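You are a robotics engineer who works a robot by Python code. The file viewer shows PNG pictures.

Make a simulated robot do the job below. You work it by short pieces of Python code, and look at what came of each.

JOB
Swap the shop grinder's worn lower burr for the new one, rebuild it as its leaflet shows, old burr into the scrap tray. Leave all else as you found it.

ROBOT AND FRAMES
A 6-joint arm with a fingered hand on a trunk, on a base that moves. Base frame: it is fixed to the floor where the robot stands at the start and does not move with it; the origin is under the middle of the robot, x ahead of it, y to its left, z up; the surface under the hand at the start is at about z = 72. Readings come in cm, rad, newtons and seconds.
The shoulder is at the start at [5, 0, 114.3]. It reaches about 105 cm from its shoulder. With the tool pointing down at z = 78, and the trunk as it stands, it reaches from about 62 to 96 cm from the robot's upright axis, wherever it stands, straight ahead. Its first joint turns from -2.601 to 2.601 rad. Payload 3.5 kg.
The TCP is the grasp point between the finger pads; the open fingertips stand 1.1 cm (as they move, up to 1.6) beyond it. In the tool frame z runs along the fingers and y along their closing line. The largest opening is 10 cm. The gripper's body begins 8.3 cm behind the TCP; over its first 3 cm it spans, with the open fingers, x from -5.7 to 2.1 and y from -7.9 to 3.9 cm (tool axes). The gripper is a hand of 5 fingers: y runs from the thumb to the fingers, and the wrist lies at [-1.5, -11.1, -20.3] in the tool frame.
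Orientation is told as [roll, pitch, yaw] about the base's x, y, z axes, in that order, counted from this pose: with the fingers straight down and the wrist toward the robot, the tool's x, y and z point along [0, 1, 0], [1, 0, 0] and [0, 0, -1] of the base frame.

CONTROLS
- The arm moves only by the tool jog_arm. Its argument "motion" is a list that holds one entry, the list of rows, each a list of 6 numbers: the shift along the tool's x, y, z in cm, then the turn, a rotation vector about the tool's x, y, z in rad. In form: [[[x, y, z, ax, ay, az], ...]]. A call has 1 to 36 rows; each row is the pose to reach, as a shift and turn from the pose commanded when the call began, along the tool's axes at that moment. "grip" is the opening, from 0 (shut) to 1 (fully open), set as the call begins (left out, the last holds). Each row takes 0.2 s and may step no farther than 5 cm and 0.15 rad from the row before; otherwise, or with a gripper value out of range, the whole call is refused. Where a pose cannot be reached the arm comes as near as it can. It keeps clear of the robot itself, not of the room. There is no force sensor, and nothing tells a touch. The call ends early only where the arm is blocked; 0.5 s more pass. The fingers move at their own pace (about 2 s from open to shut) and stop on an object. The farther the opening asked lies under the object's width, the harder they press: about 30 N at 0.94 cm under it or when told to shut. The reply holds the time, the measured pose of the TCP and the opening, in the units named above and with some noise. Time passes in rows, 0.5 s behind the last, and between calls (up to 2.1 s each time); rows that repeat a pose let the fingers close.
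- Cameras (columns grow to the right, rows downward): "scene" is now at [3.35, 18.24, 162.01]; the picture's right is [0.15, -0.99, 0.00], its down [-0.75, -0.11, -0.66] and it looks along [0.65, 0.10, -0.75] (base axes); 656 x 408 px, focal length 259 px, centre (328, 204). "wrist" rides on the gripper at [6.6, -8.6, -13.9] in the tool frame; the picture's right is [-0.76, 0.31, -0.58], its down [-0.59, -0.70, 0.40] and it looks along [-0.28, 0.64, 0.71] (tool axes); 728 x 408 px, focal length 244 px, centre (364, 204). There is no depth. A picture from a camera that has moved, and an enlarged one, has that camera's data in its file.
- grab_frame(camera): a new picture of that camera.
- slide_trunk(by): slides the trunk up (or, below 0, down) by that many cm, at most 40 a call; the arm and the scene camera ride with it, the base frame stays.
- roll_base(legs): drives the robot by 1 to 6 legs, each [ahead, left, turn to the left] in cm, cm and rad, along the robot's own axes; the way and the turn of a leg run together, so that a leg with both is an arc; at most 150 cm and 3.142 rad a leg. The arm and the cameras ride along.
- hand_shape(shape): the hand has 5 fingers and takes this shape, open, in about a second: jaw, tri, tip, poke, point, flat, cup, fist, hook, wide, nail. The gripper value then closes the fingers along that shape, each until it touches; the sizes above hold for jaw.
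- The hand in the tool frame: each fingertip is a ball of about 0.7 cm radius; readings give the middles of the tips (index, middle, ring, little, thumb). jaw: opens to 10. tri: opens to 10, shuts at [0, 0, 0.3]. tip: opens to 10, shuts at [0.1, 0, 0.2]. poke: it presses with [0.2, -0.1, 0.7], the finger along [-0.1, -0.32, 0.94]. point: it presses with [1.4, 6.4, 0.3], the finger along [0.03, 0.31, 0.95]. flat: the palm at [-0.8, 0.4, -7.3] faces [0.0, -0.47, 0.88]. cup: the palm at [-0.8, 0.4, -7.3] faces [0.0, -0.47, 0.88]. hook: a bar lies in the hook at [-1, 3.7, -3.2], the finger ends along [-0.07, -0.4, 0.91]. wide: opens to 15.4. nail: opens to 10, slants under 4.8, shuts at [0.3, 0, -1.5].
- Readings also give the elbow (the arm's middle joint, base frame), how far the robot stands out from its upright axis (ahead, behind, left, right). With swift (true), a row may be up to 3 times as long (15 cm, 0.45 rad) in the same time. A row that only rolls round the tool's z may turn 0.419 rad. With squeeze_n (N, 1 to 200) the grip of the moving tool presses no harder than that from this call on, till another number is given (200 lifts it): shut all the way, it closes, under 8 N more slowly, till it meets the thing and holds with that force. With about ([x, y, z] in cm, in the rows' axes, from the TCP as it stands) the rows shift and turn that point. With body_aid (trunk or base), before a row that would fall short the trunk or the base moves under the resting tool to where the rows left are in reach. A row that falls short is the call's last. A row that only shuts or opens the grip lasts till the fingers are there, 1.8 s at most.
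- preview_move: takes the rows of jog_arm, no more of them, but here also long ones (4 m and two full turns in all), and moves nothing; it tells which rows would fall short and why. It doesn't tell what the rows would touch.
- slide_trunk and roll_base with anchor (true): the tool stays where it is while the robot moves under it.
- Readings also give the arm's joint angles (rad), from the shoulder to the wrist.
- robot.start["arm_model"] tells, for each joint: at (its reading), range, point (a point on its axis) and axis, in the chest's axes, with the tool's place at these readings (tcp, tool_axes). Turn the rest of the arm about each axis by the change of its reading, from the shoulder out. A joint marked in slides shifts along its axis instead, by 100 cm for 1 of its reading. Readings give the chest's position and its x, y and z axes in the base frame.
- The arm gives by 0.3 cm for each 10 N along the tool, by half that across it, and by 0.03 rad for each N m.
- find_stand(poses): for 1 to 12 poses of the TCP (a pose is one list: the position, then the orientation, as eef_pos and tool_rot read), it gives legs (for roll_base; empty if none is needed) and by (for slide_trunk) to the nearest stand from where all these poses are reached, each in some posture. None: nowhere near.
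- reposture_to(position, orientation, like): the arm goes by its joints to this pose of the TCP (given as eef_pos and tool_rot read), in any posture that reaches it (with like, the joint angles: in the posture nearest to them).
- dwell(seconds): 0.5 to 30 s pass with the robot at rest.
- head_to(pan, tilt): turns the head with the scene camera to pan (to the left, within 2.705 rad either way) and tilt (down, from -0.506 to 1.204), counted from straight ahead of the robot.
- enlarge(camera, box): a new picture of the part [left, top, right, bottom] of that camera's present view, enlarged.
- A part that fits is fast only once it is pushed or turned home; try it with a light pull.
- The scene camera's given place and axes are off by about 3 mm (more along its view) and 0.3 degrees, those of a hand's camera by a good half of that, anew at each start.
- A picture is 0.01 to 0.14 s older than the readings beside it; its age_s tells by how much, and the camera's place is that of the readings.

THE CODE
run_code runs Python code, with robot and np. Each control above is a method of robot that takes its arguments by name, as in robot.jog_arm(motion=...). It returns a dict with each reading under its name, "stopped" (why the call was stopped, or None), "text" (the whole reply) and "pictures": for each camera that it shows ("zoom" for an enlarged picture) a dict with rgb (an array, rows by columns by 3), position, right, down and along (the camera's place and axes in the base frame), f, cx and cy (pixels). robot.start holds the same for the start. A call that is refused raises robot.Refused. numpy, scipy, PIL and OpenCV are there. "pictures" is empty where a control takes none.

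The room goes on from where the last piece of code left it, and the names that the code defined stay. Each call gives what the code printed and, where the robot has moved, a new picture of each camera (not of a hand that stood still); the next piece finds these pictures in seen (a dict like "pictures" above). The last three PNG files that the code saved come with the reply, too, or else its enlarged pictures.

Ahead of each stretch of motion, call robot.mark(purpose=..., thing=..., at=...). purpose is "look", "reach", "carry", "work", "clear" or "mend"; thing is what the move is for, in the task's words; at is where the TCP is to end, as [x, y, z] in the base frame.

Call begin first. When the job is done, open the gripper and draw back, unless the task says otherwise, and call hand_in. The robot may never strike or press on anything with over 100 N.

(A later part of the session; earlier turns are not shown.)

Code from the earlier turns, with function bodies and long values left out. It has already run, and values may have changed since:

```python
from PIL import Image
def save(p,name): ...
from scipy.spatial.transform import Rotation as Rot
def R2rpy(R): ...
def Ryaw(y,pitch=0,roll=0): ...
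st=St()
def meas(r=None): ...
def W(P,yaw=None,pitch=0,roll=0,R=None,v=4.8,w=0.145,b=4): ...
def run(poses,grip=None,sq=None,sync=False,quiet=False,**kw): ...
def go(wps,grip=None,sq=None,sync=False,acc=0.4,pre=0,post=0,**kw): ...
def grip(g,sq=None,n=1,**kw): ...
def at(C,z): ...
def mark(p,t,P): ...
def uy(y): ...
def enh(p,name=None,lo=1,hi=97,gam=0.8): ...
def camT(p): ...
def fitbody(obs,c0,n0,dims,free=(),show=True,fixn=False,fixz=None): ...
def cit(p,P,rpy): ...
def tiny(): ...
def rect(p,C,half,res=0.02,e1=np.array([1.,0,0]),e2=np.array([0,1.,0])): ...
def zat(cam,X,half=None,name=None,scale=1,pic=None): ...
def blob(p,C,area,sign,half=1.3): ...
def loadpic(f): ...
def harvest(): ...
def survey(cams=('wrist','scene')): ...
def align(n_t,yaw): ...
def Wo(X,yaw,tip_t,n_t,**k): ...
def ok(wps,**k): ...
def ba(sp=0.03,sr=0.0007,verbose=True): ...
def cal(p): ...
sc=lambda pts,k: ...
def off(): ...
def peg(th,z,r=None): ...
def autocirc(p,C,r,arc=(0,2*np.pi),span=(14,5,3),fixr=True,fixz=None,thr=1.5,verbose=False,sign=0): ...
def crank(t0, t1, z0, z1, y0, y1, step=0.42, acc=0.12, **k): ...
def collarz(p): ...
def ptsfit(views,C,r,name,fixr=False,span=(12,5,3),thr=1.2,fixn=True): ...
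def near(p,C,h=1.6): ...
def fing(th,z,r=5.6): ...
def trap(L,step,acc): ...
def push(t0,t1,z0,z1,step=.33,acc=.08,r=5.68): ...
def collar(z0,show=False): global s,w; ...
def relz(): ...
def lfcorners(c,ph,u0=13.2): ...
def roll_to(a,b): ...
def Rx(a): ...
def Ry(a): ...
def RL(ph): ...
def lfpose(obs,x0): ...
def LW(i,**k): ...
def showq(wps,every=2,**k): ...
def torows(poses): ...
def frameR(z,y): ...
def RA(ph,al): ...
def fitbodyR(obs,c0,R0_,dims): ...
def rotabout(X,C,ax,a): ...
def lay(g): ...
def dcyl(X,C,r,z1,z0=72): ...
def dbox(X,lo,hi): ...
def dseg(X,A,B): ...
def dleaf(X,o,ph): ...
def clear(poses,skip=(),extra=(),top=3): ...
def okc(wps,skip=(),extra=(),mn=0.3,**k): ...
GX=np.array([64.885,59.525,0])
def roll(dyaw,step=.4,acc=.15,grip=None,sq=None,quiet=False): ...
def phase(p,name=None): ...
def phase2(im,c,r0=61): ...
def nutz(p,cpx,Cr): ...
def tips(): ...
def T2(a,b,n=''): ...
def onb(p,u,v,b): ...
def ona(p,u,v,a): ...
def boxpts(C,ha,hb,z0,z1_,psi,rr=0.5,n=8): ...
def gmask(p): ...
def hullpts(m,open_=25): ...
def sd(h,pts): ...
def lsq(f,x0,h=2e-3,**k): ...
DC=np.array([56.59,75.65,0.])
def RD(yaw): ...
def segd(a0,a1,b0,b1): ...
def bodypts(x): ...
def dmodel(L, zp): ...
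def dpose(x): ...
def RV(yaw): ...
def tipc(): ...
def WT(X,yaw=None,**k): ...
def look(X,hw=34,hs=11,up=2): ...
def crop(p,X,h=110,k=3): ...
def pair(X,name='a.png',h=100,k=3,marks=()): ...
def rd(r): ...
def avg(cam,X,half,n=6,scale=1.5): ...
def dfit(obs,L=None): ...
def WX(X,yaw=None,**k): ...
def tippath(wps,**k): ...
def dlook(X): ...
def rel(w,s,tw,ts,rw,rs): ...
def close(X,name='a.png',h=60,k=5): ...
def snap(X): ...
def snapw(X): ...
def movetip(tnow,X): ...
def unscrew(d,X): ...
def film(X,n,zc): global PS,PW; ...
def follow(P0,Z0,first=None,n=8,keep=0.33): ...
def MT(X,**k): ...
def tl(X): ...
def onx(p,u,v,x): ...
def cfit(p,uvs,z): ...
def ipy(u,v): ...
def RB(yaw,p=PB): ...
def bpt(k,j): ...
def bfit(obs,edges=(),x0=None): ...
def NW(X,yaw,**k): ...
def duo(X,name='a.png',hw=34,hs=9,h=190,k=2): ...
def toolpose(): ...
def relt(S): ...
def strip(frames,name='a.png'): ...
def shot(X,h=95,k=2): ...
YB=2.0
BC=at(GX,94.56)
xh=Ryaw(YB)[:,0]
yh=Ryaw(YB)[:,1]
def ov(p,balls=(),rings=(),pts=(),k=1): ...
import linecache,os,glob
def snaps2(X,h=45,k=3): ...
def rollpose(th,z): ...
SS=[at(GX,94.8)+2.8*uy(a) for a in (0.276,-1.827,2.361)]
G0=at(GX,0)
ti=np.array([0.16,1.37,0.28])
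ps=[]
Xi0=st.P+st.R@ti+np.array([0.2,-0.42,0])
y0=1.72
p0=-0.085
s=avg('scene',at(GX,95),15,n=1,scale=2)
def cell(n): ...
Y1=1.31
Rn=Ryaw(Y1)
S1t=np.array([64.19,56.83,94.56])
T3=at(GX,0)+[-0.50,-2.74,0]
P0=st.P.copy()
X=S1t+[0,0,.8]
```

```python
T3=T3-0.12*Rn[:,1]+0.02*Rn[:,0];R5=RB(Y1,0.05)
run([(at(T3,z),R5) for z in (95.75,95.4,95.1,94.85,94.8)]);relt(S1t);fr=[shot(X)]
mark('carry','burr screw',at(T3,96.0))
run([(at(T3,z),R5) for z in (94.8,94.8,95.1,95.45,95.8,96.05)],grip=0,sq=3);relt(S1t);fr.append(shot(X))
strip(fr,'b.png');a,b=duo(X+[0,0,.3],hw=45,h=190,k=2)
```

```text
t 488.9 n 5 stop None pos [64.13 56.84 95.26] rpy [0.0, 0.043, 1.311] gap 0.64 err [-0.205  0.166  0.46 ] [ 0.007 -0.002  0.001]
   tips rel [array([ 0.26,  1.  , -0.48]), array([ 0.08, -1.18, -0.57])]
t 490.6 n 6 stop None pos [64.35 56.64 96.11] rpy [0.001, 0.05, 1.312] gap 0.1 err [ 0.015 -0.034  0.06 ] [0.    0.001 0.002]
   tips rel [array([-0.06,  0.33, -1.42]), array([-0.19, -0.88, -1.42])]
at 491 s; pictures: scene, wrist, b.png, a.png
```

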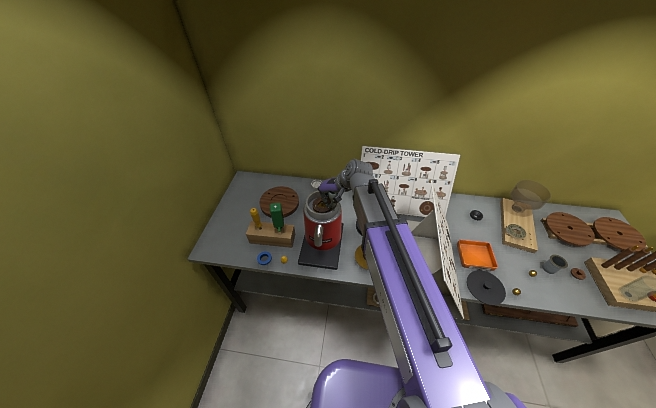

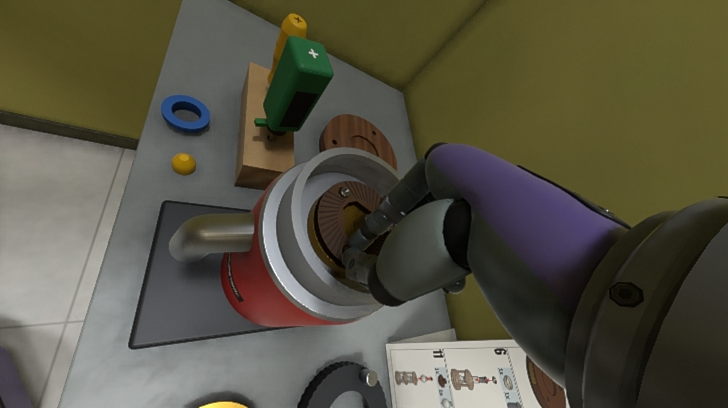

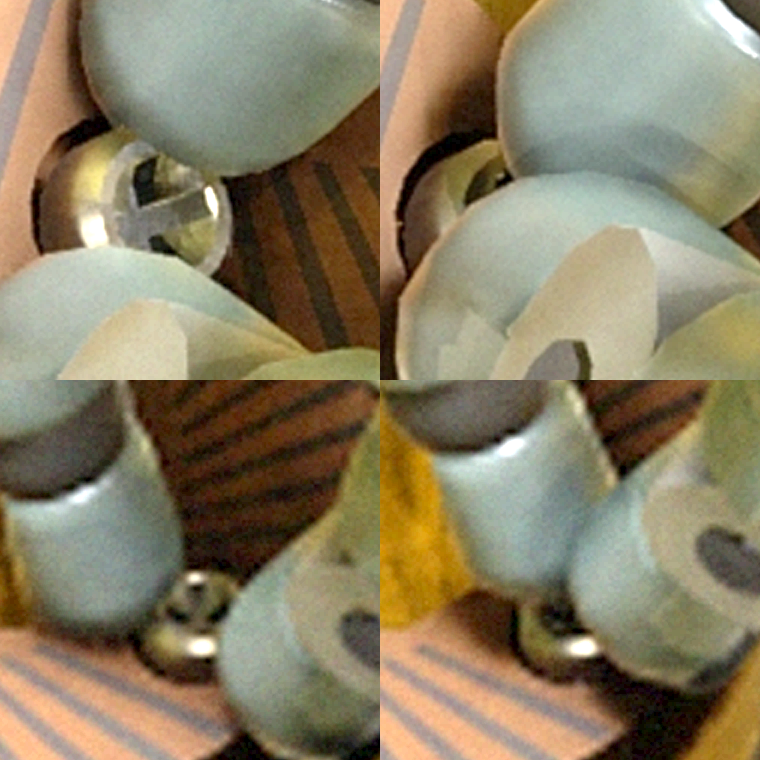

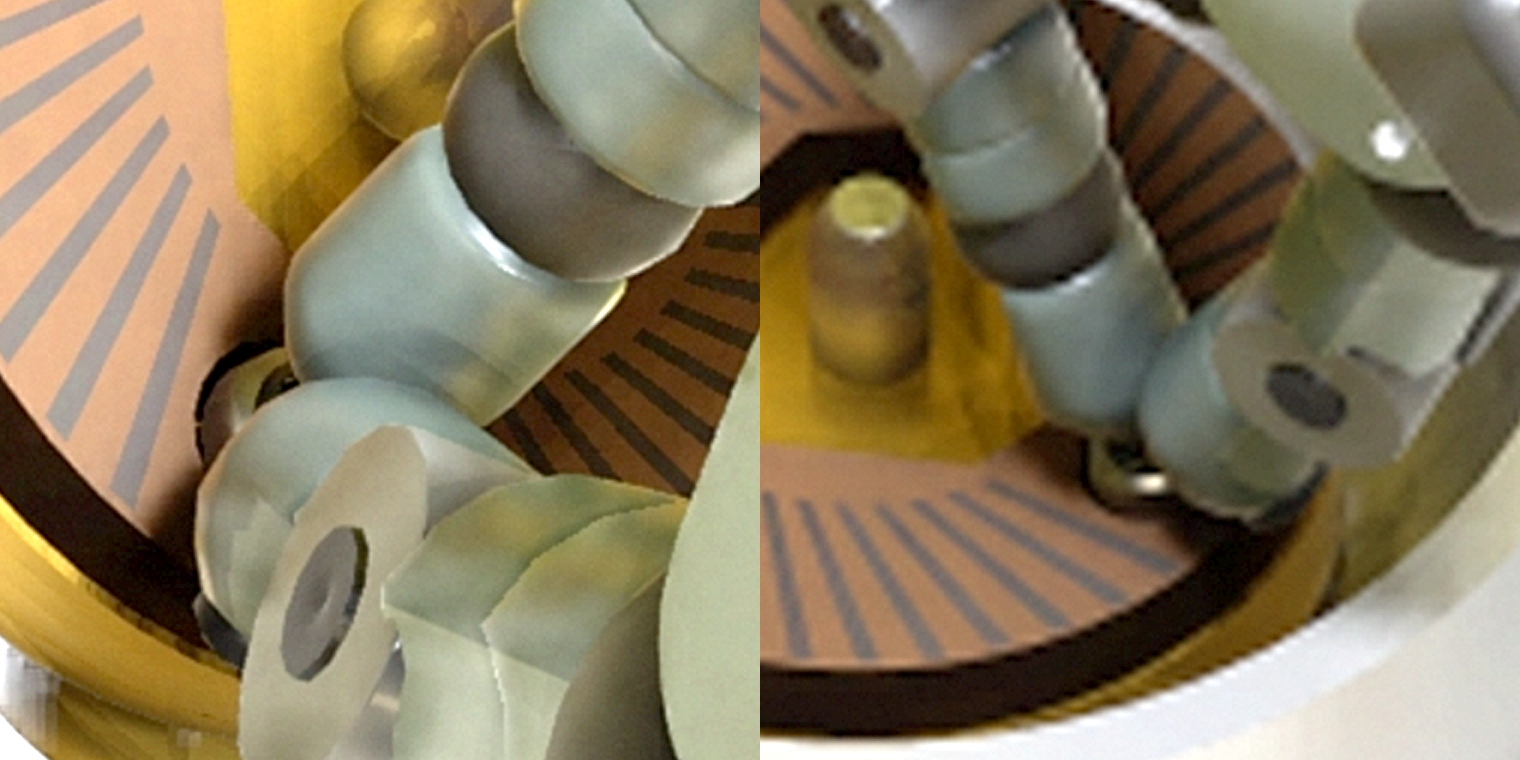

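```python
P1=np.array([64.87,59.68,0]);Rp=RB(YB,0.008)
mark('reach','worn lower burr',at(GX,94.3))
P0=st.P.copy()
r=go([W(at(P0,97.9),v=1.2,b=0.6),W(at(P1,98.0),R=Rp,b=0.4,w=0.1)],grip=0.4,sq=18,pre=0);tips()
r=go([W(at(P1,97.2),R=Rp,v=0.35,b=0.3),W(at(P1,95.6),R=Rp,v=0.6)],grip=0.745,pre=1);relt(BC);tips()
P,R=meas();ft=np.array(st.last['fingertips']);a_=Ryaw(YB).T@(P+R@ft[0]-BC);b_=Ryaw(YB).T@(P+R@ft[4]-BC)
assert a_[1]<4.85 and b_[1]>-4.55 and a_[1]>4.35 and b_[1]<-4.2
P1=P1-xh*np.clip((a_[0]+b_[0])/2+0.12,-.12,.12)*0.7+yh*np.clip(-4.33-b_[1],-.12,.12)*0.7
r=go([W(at(P1,95.0),R=Rp,v=0.5,b=0.2),W(at(P1,93.8),R=Rp,v=0.3)]);relt(BC);tips()
r=grip(0.0,18,n=1);relt(BC);tips()
s=avg('scene',at(GX,95),15,n=2,scale=2);save(enh(s,hi=99.5),'s.png')
```

```text
t 493.0 n 10 stop None pos [64.77 59.71 98.03] rpy [-0.002, 0.013, 1.998] gap 3.33 err [-0.1   0.03  0.03] [-0.004 -0.004 -0.002]
   tips [0.02, 2.6, 0.4] [-0.81, -1.19, -3.22] [-0.01, -2.8, 0.28] gap 3.33
t 495.8 n 7 stop None pos [64.85 59.64 95.52] rpy [-0.002, 0.013, 1.997] gap 7.38 err [-0.02 -0.04 -0.08] [-0.004 -0.004 -0.003]
   tips rel [array([-0.08,  4.49, -0.64]), array([-0.02, -4.29, -0.72])]
   tips [-0.06, 4.37, 0.26] [-0.81, -1.19, -3.22] [0.0, -4.41, 0.3] gap 7.38
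t 497.2 n 6 stop None pos [64.74 59.85 94.48] rpy [-0.002, 0.04, 1.997] gap 7.49 err [-0.187  0.171  0.68 ] [-0.028 -0.015 -0.003]
   tips rel [array([-0.06,  4.71,  0.51]), array([-0.12, -4.24,  0.14])]
   tips [-0.06, 4.37, 0.26] [-0.81, -1.19, -3.22] [-0.12, -4.59, 0.24] gap 7.49
t 498.1 n 1 stop None pos [64.7  59.95 94.33] rpy [-0.002, 0.038, 1.997] gap 6.72 err [-0.227  0.271  0.53 ] [-0.026 -0.014 -0.003]
   tips rel [array([-0.01,  4.24,  0.76]), array([-0.13, -4.13,  0.3 ])]
   tips [0.0, 3.79, 0.39] [-0.91, -1.38, -3.64] [-0.12, -4.59, 0.24] gap 6.72
at 498 s; pictures: scene, wrist, s.png
```

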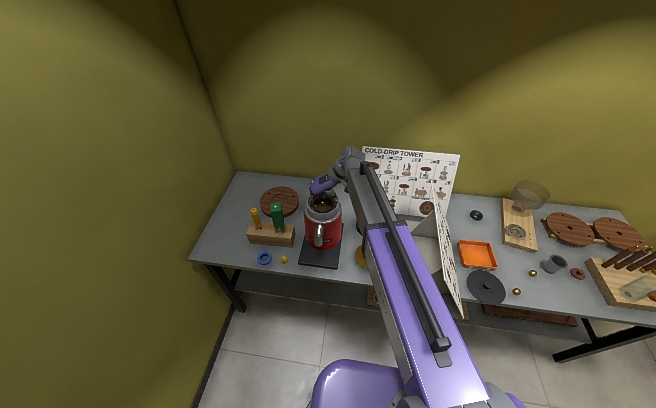

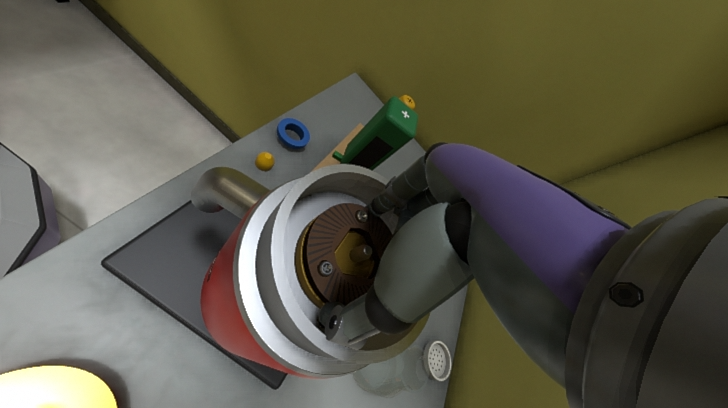

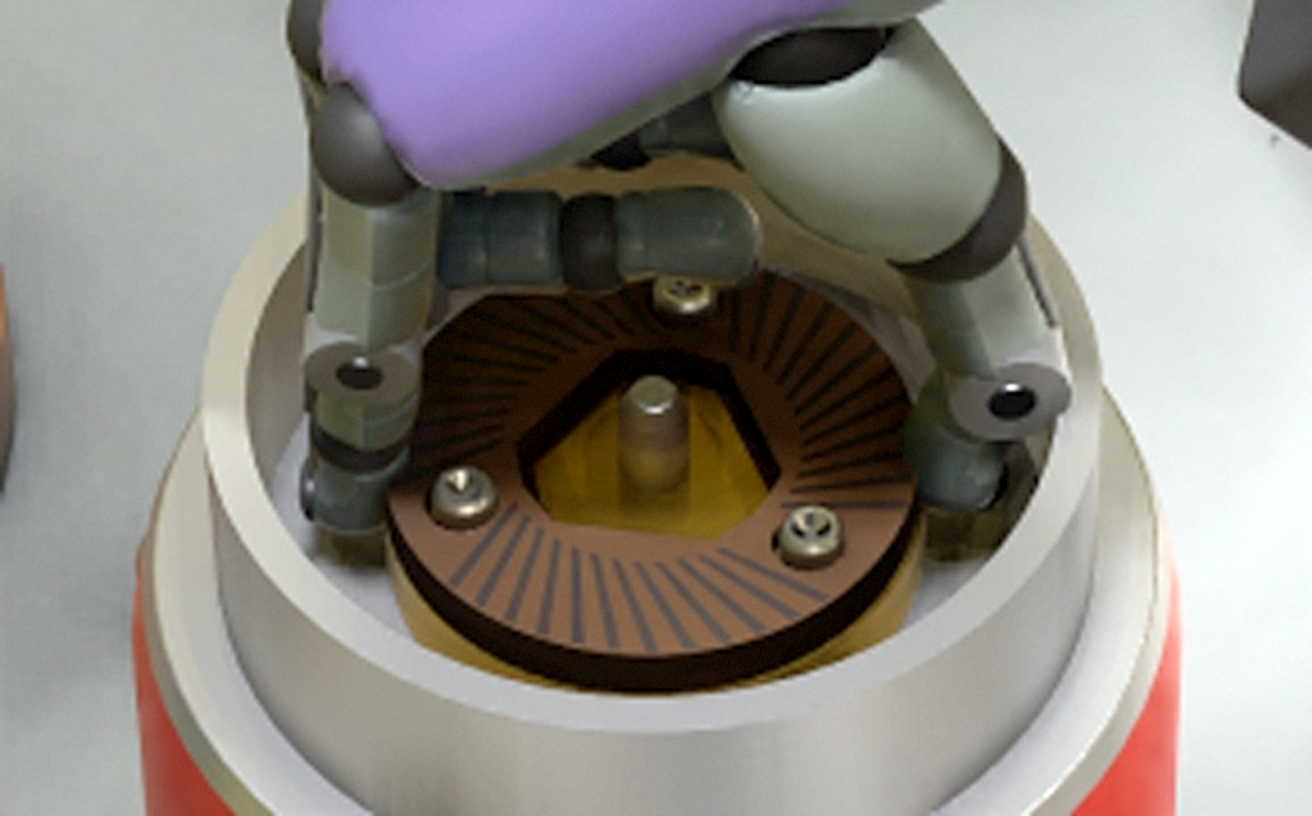

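```python
C=np.array([64.78,59.92,0]);R2=RB(YB-0.003,0.033)
mark('carry','worn lower burr',at(C,94.85))
r=run([(at((C+P1)/2,94.1),RB(YB,0.02)),(at(C,94.42),R2),(at(C,94.7),R2),(at(C,94.95),R2)]);relt(BC);tips()
s=avg('scene',at(GX,95),15,n=1,scale=2);save(enh(s,hi=99.5),'s.png')
```

```text
t 499.3 n 4 stop None pos [64.78 59.92 94.83] rpy [-0.002, 0.033, 1.997] gap 6.71 err [ 0.    0.   -0.12] [ 0.001 -0.002  0.   ]
   tips rel [array([-0.06,  4.09,  0.2 ]), array([-0.19, -4.19, -0.18])]
   tips [0.01, 3.7, 0.35] [-0.82, -1.65, -4.82] [-0.12, -4.59, 0.24] gap 6.71
at 499 s; pictures: scene, wrist, s.png
```

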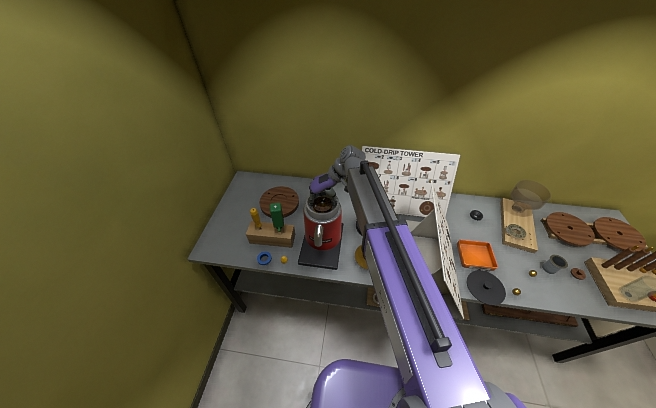

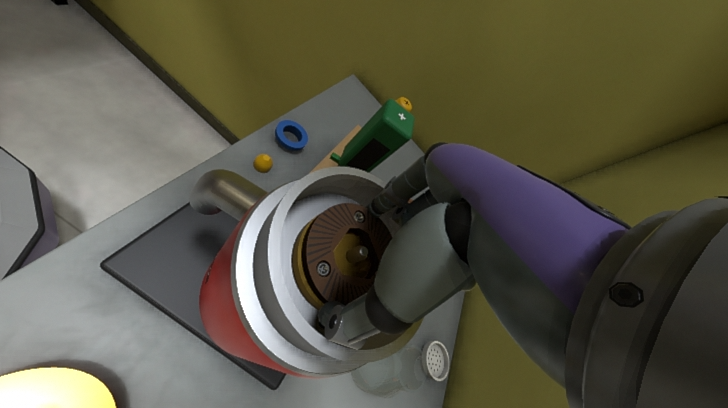

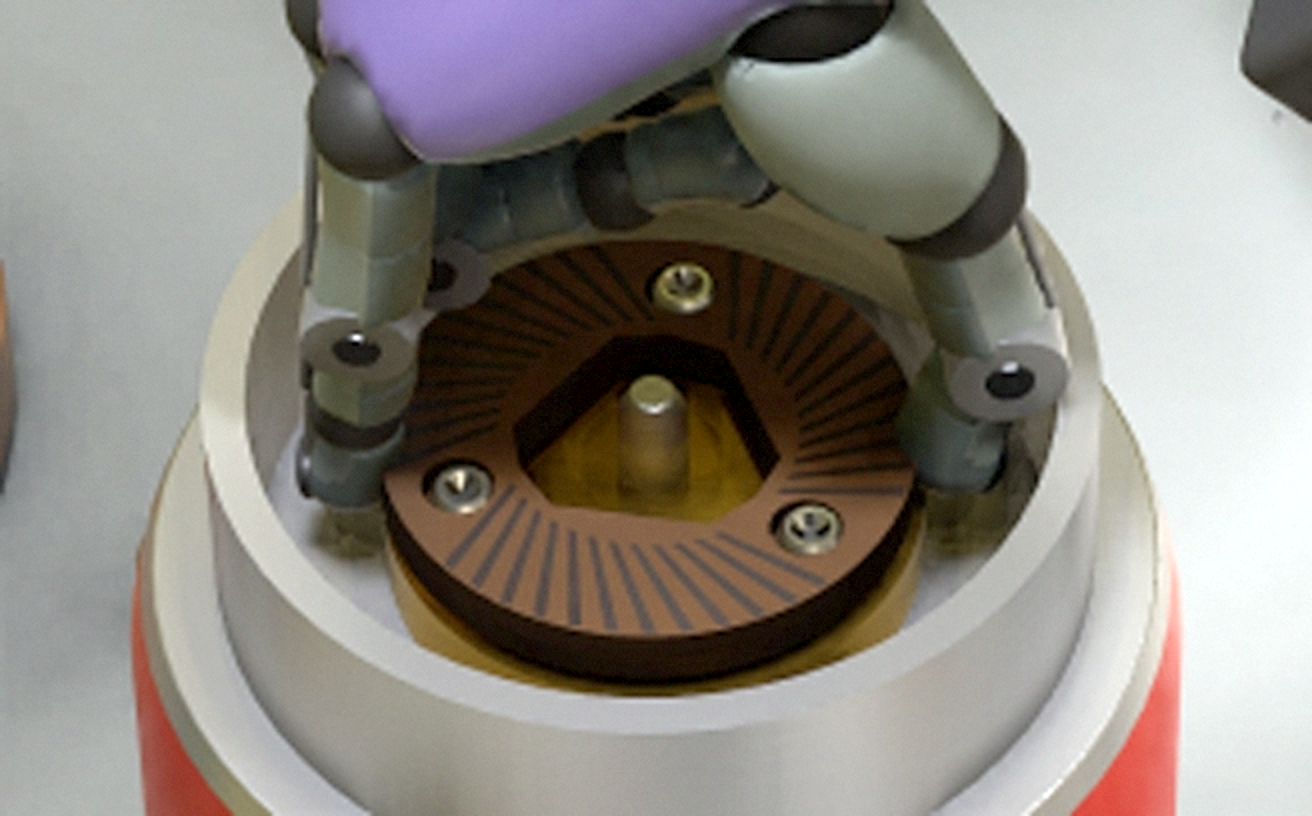

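```python
mark('carry','worn lower burr',at(C,95.4))
r=run([(at(C,95.2),R2),(at(C,95.5),R2)]);relt(BC);tips()
ft=np.array(r['fingertips']);good=ft[0][1]-ft[4][1]>8.05
s=avg('scene',at(GX,95),15,n=1,scale=2);save(enh(s,hi=99.5),'b.png')
if good:
    ps=[]
    for th in (-.06,-.16,-.26,-.3):
        Q=Rot.from_rotvec([0,0,th]).as_matrix();ps.append((G0+Q@(st.P-G0),Q@st.R))
    r=run(ps);relt(BC);tips()
    s=avg('scene',at(GX,95),15,n=1,scale=2);save(enh(s,hi=99.5),'s.png')
```

```text
t 500.4 n 2 stop None pos [64.82 59.95 95.43] rpy [-0.004, 0.033, 1.994] gap 6.29 err [ 0.04  0.03 -0.07] [ 0.002 -0.004 -0.003]
   tips rel [array([-0.09,  3.85, -0.35]), array([-0.24, -3.67, -0.74])]
   tips [0.03, 3.45, 0.41] [-0.83, -1.58, -4.87] [-0.12, -4.08, 0.27] gap 6.29
at 500 s; pictures: scene, wrist, b.png
```

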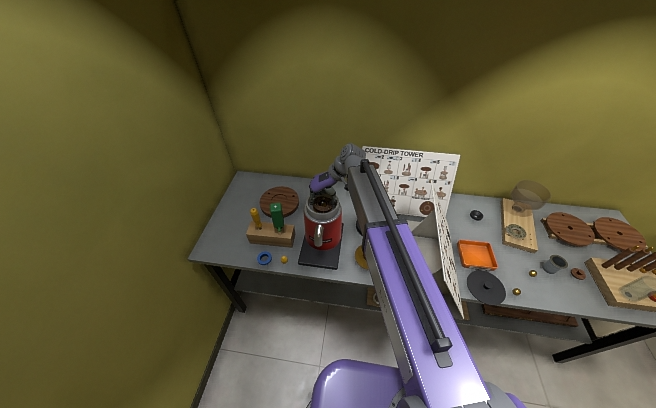

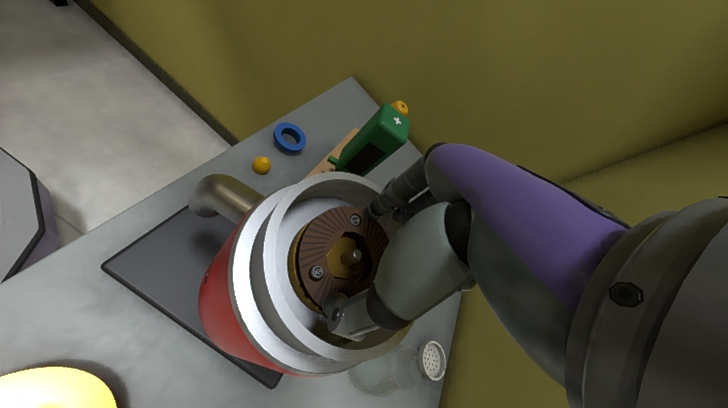

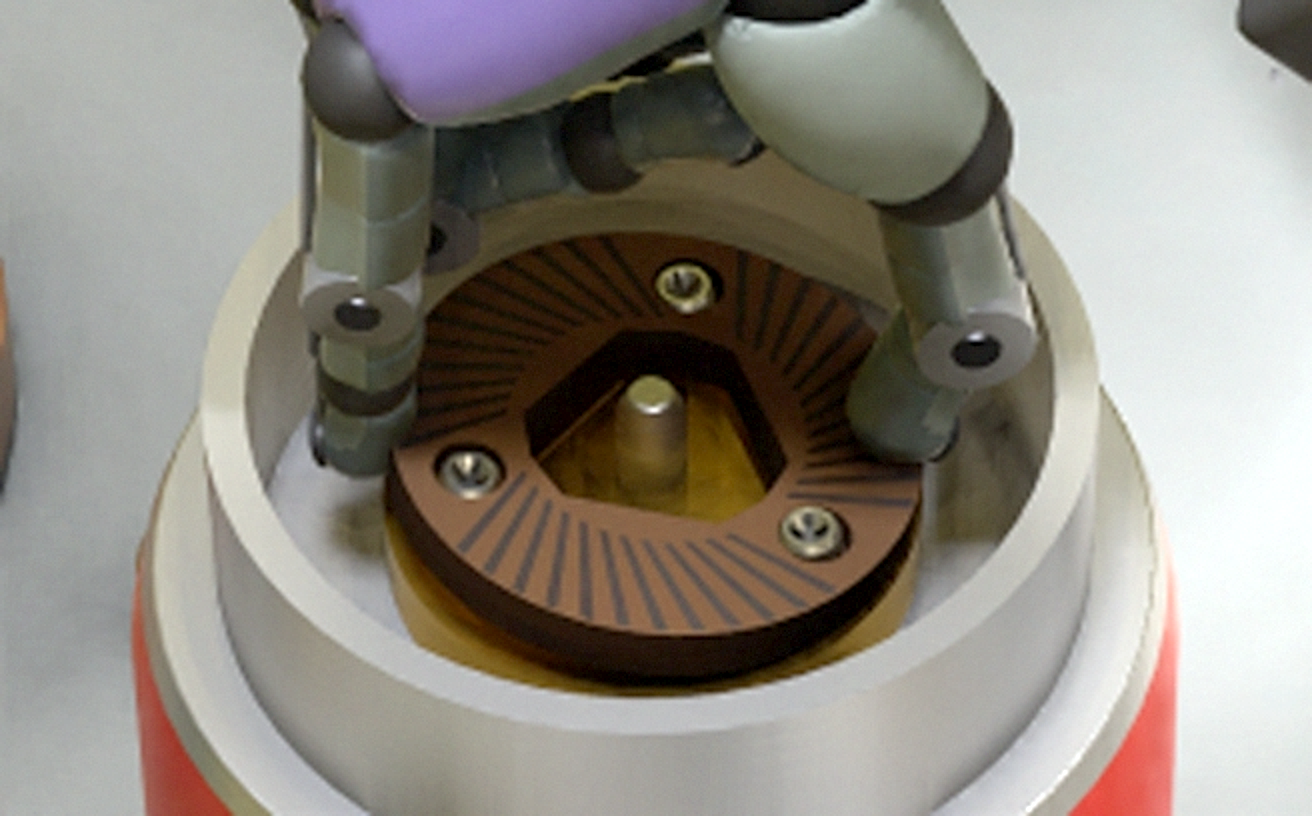

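```python
T=at(GX,99.5)+[-1.0,1.5,0]
mark('mend','worn lower burr',T)
P0_=st.P.copy();ti=np.array([0,-4.08,0.27]);Xt=st.P+st.R@ti;Rl=RB(YB,0.09)
r=go([W(Xt-Rl@ti,R=Rl,w=0.04)],sq=12)
r=go([W(P0_+[0,0,2.0],R=RB(YB,0.05),v=1.2,b=1),W(T,R=RB(1.8,0.0))],grip=0.735,pre=2);tips()
sA=avg('scene',at(GX,94.8),11,n=10,scale=1.5)
Image.fromarray(np.hstack([enh(crop(sA,X,45,5),hi=99.7)['rgb'] for X in SS])).save('b.png')
w4=avg('wrist',at(DC,87),62,n=2,scale=1.5);s4=avg('scene',at(DC,87),24,n=3,scale=1.5);enh(w4,'a.png');enh(s4,'s.png',hi=99)
```

```text
t 501.4 n 3 stop None pos [64.74 60.12 95.16] rpy [0.001, 0.094, 2.003] gap 5.72 err [-0.028  0.204 -0.107] [-0.004 -0.001  0.003]
t 504.4 n 8 stop None pos [63.79 61.16 99.29] rpy [-0.004, 0.0, 1.8] gap 7.9 err [-0.095  0.135 -0.21 ] [ 0.001 -0.004  0.   ]
   tips [0.15, 4.38, 0.28] [-0.87, -1.22, -3.33] [0.01, -4.51, 0.36] gap 7.9
at 504 s; pictures: scene, wrist, b.png, a.png, s.png
```

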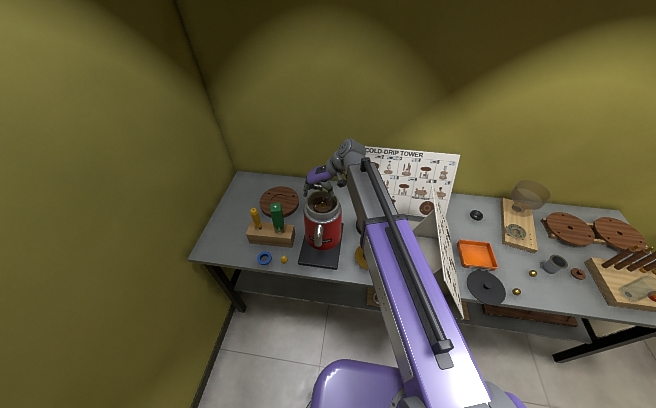

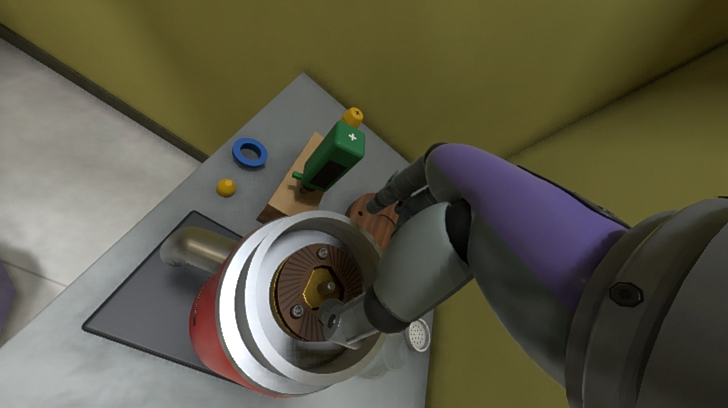

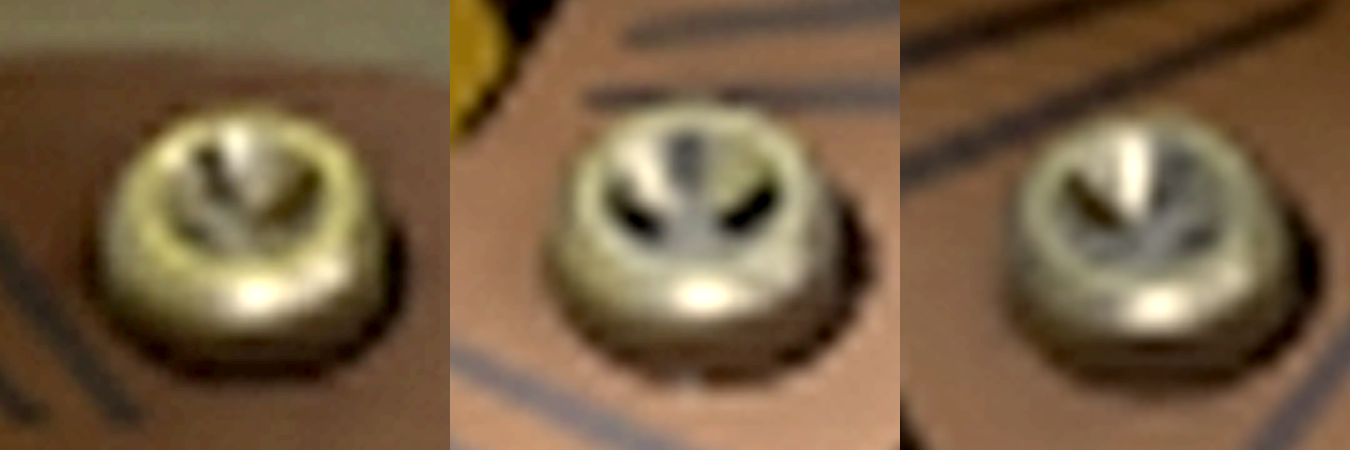

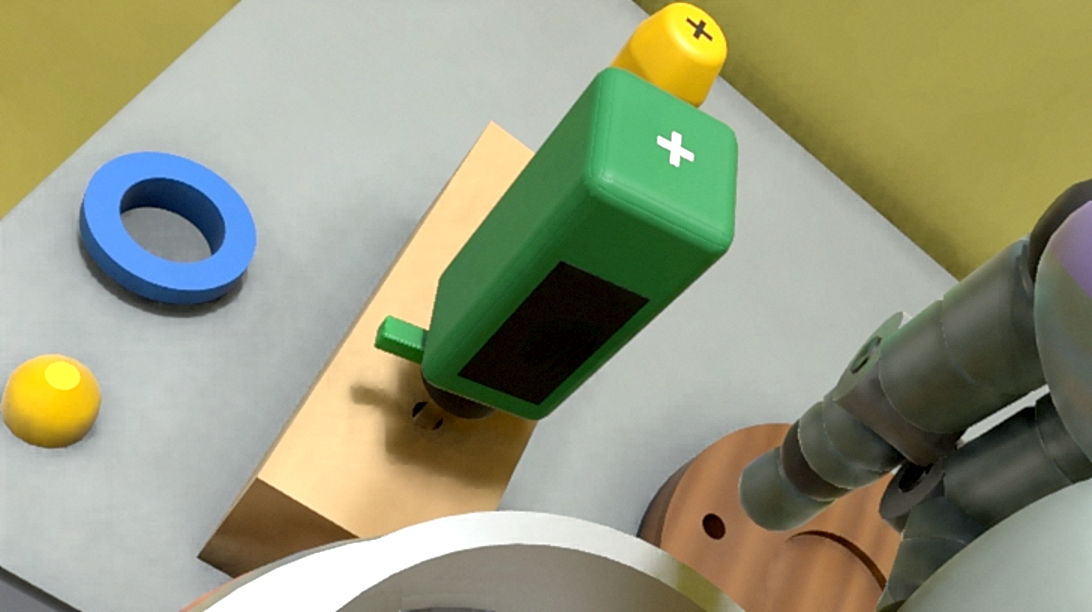

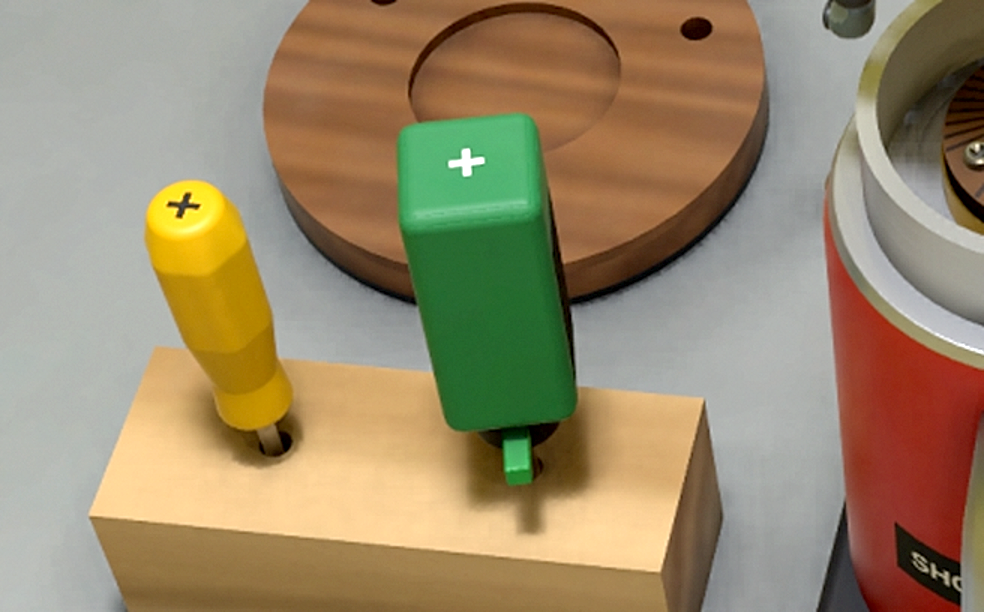

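```python
P1=np.array([64.92,59.68,0]);Rp=RB(YB,0.008)
mark('mend','worn lower burr',at(GX,94.3))
r=go([W(at(P1,97.4),R=Rp,v=1.6,b=0.6),W(at(P1,95.3),R=Rp,v=0.7,b=0.2),W(at(P1,93.8),R=Rp,v=0.3)],grip=0.745,sq=18);relt(BC);tips()
r=grip(0.0,18,n=1);relt(BC);tips()
Pm=meas()[0];C=at(Pm,0)+[0.06,-0.02,0];R2=RB(YB-0.003,0.03)
tt=np.array(r['fingertips'][4]);ps=[(at((C+P1)/2,94.1),RB(YB,0.02)),(at(C,94.42),R2),(at(C,94.72),R2)]
Xt=ps[-1][0]+R2@tt
for p_ in (0.0,-0.035,-0.07):
    Rr=RB(YB-0.003,p_);ps.append((Xt-Rr@tt,Rr))
mark('work','worn lower burr',ps[-1][0])
r=run(ps);relt(BC);tips()
s=avg('scene',at(GX,95),15,n=1,scale=2);save(enh(s,hi=99.5),'s.png')
```

```text
t 507.0 n 12 stop None pos [64.71 59.78 94.47] rpy [-0.002, 0.041, 2.004] gap 7.48 err [-0.21  0.1   0.67] [-0.029 -0.016  0.004]
   tips rel [array([0.2 , 4.67, 0.55]), array([-0.05, -4.27,  0.13])]
   tips [0.15, 4.38, 0.28] [-0.92, -1.23, -3.25] [-0.1, -4.57, 0.23] gap 7.48
t 508.4 n 1 stop None pos [64.86 59.91 94.42] rpy [-0.002, 0.036, 2.003] gap 6.7 err [-0.06  0.23  0.62] [-0.025 -0.014  0.003]
   tips rel [array([-0.15,  4.06,  0.7 ]), array([-0.3 , -4.22,  0.28])]
   tips [-0.01, 3.72, 0.43] [-0.87, -1.54, -4.01] [-0.16, -4.57, 0.3] gap 6.7
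t 510.1 n 6 stop None pos [64.77 59.86 95.09] rpy [0.001, -0.06, 1.996] gap 6.57 err [-0.166  0.006 -0.086] [-0.01  -0.003 -0.001]
   tips rel [array([ 0.07,  4.2 , -0.37]), array([-0.11, -4.07,  0.01])]
   tips [0.1, 3.83, 0.39] [-0.84, -1.5, -4.87] [-0.08, -4.45, 0.27] gap 6.57
at 510 s; pictures: scene, wrist, s.png
```

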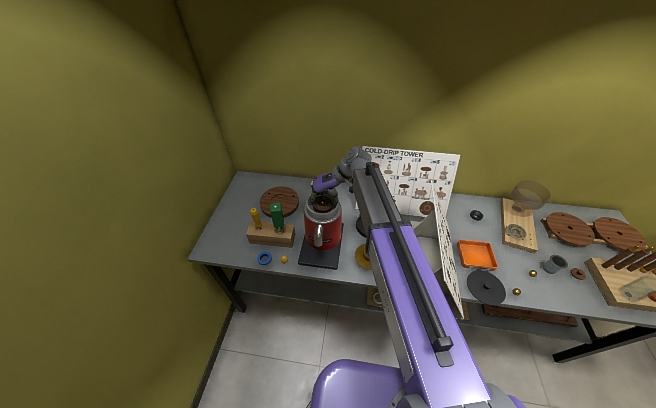

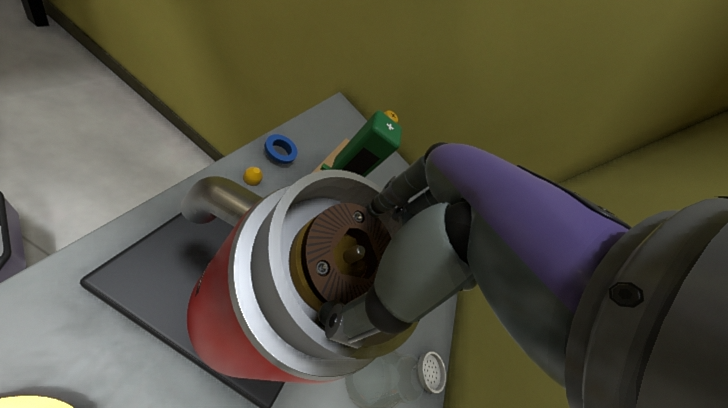

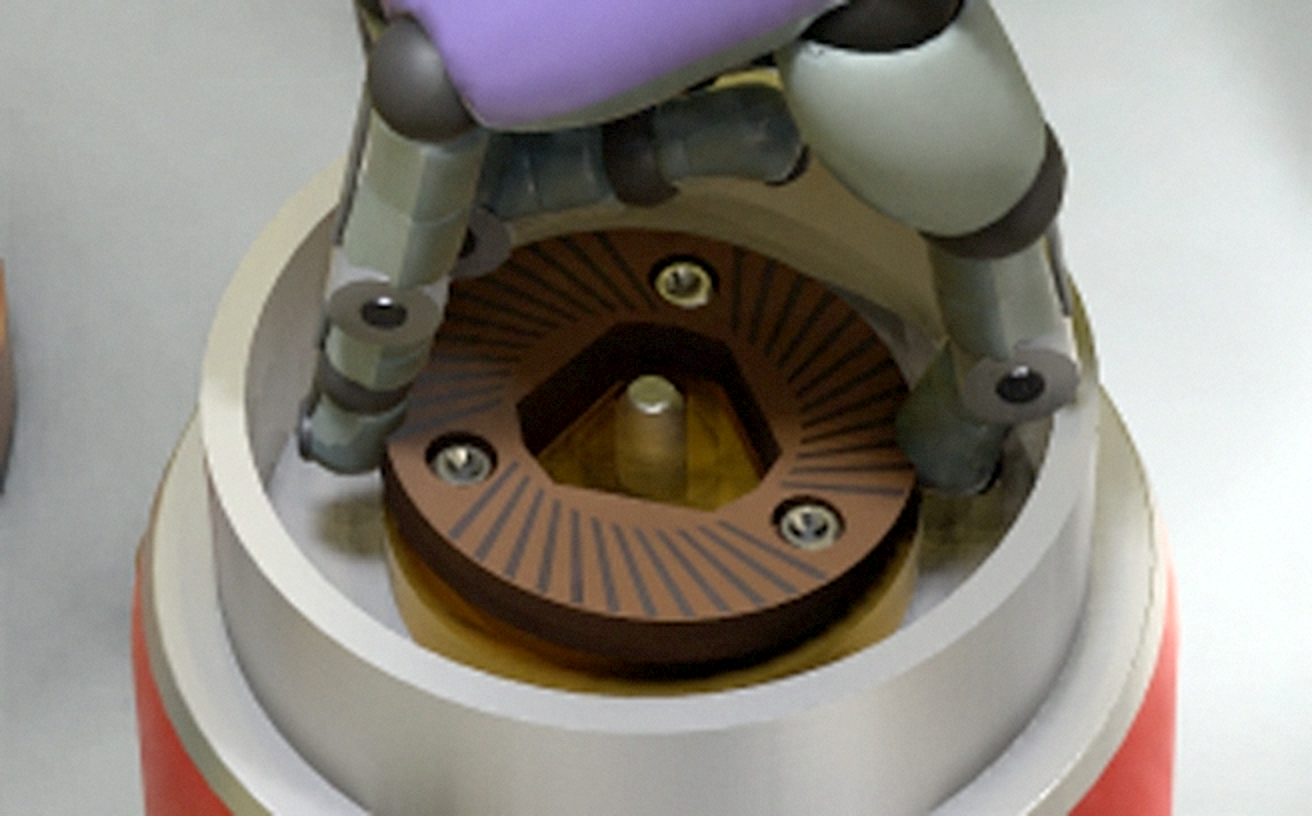

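```python
Xt=st.P+st.R@tt;ps=[]
for p_ in (-0.09,-0.11):
    Rr=RB(YB-0.003,p_);ps.append((Xt-Rr@tt,Rr))
Pb,Rb_=ps[-1];A1=np.array([64.2,56.8,0])
for th in (.04,.11,.18,.22):
    Q=Rot.from_rotvec([0,0,th]).as_matrix();ps.append((A1+Q@(Pb-A1),Q@Rb_))
mark('work','worn lower burr',ps[-1][0])
r=run(ps);relt(BC);tips()
s=avg('scene',at(GX,95),15,n=1,scale=2);save(enh(s,hi=99.5),'s.png')
```

```text
t 511.7 n 6 stop None pos [64.16 59.81 95.12] rpy [-0.001, -0.106, 2.214] gap 6.52 err [-0.109 -0.109 -0.237] [-0.003 -0.003 -0.003]
   tips rel [array([ 0.51,  4.51, -0.58]), array([ 0.28, -3.81,  0.22])]
   tips [0.1, 3.83, 0.39] [-0.84, -1.5, -4.87] [-0.13, -4.53, 0.3] gap 6.52
at 512 s; pictures: scene, wrist, s.png
```

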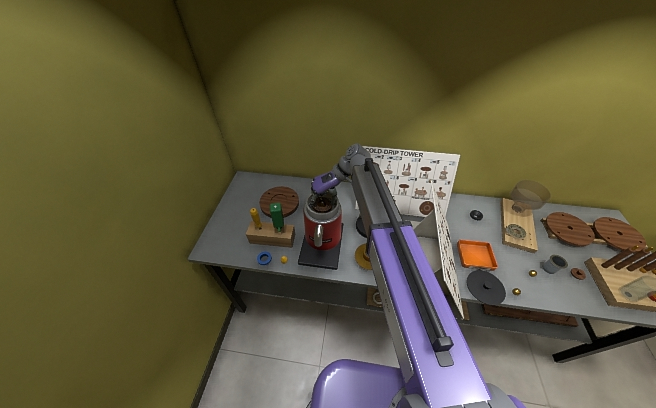

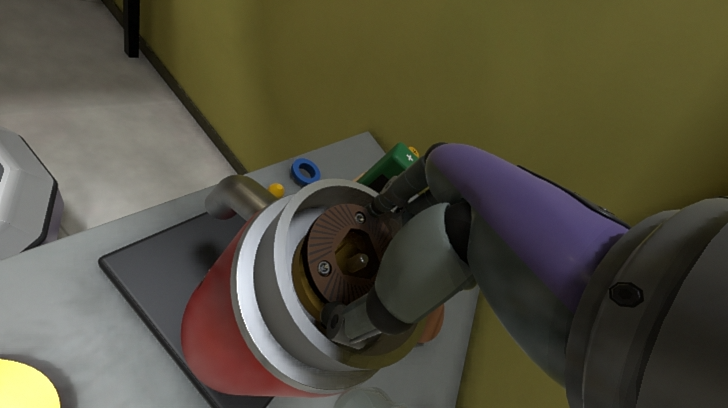

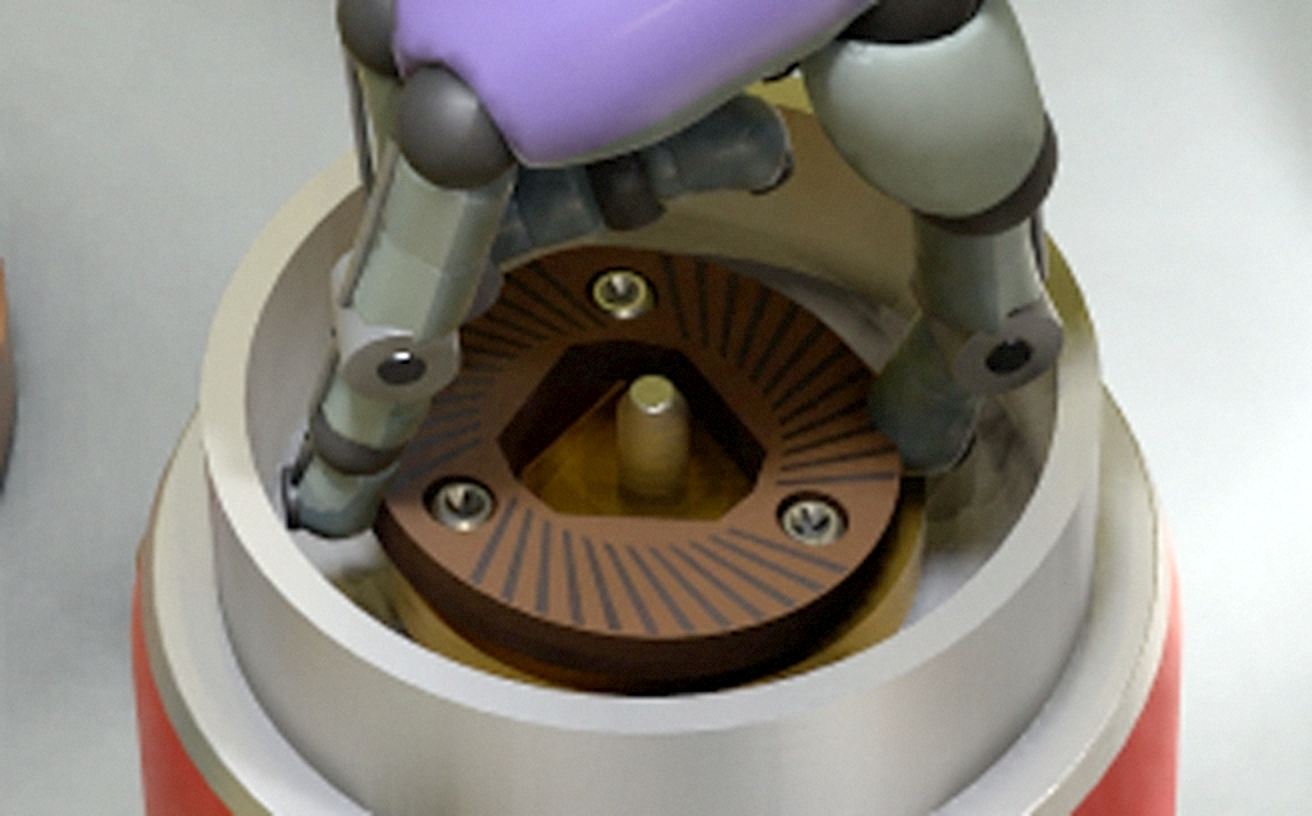

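```python
ti=np.array(r['fingertips'][0]);Xi=st.P+st.R@ti;yw=R2rpy(st.R)[2];ps=[]
for p_ in (-0.095,-0.072,-0.05):
    Rr=RB(yw,p_);ps.append((Xi-Rr@ti,Rr))
mark('work','worn lower burr',ps[-1][0])
r=run(ps,sq=20);relt(BC);tips()
s=avg('scene',at(GX,95),15,n=1,scale=2);save(enh(s,hi=99.5),'s.png')
```

```text
t 512.8 n 3 stop None pos [64.31 59.83 95.38] rpy [0.0, -0.046, 2.223] gap 6.49 err [ 0.044 -0.093 -0.208] [-0.003 -0.002  0.006]
   tips rel [array([ 0.37,  4.44, -0.61]), array([-0.07, -3.89, -0.31])]
   tips [0.1, 3.83, 0.39] [-0.84, -1.5, -4.87] [-0.34, -4.5, 0.3] gap 6.49
at 513 s; pictures: scene, wrist, s.png
```

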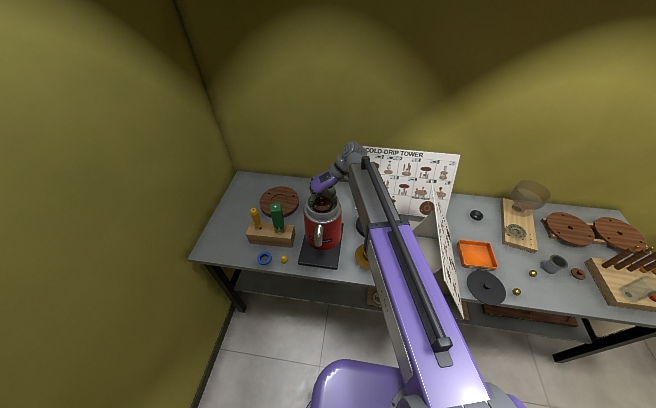

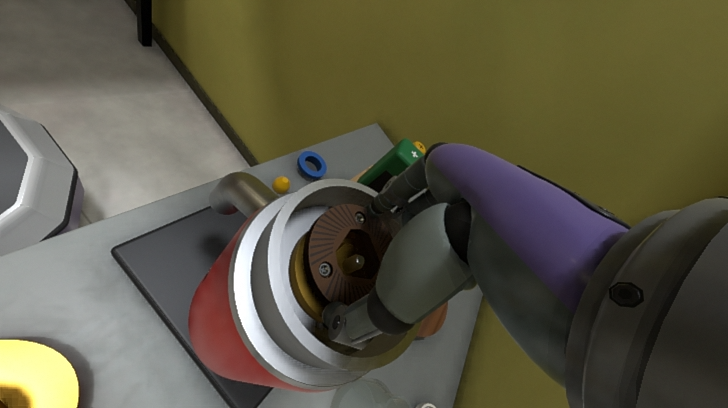

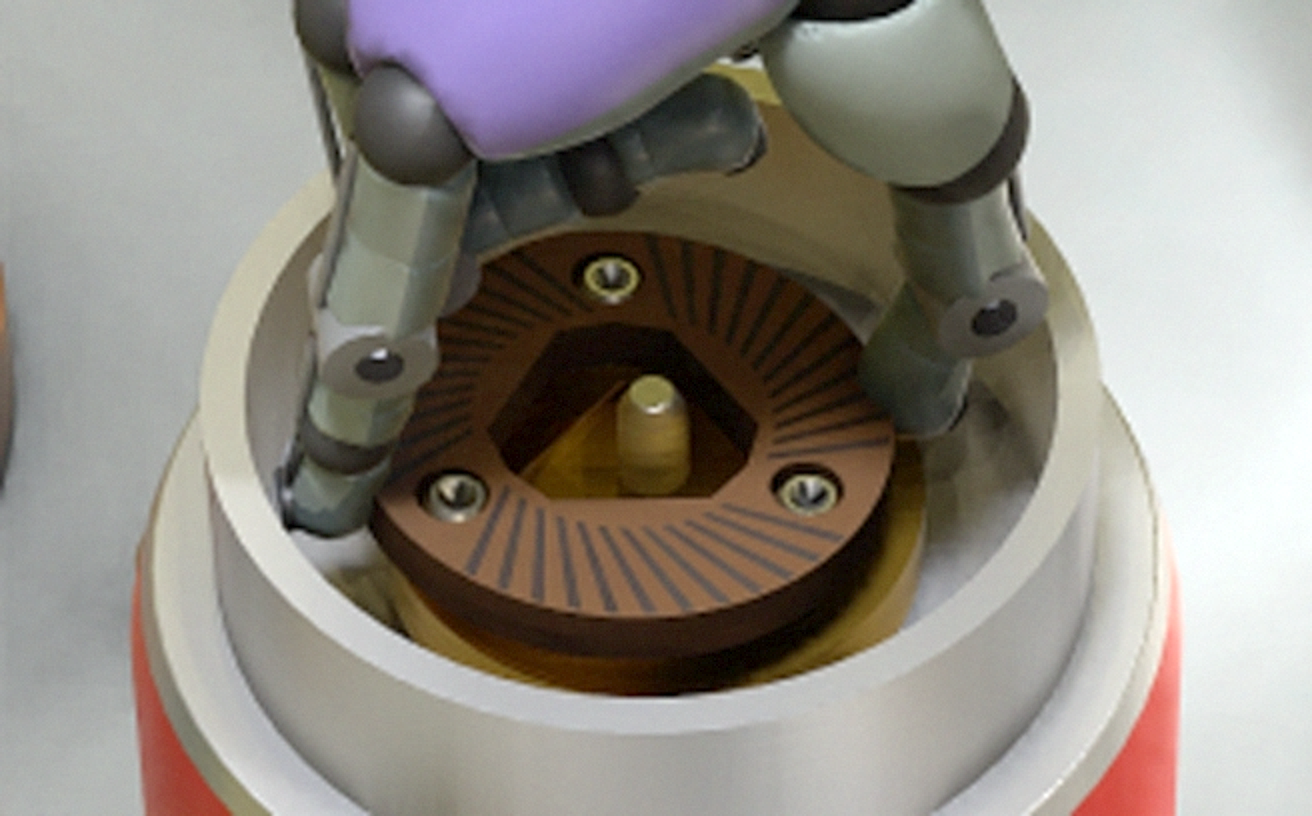

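```python
Xi=st.P+st.R@ti;Rr=RB(yw,0.0)
mark('carry','worn lower burr',Xi-Rr@ti)
r=run([(Xi-RB(yw,-.025)@ti,RB(yw,-.025)),(Xi-Rr@ti+[0.1,-0.1,0],Rr)],sq=13);relt(BC);tips()
s1=avg('scene',at(GX,95.3),12,n=2,scale=2);w1=avg('wrist',at(GX,95.5),52,n=1,scale=2)
save(enh(s1,hi=99.5),'s.png');save(enh(w1,hi=99.5,gam=0.6),'a.png')
```

```text
t 513.7 n 2 stop None pos [64.27 60.   95.55] rpy [-0.001, 0.003, 2.213] gap 6.55 err [-0.087  0.166 -0.23 ] [-0.002 -0.003 -0.004]
   tips rel [array([ 0.17,  4.68, -0.55]), array([-0.01, -3.75, -0.7 ])]
   tips [-0.04, 3.93, 0.43] [-0.84, -1.5, -4.87] [-0.22, -4.5, 0.3] gap 6.55
at 514 s; pictures: scene, wrist, s.png, a.png
```

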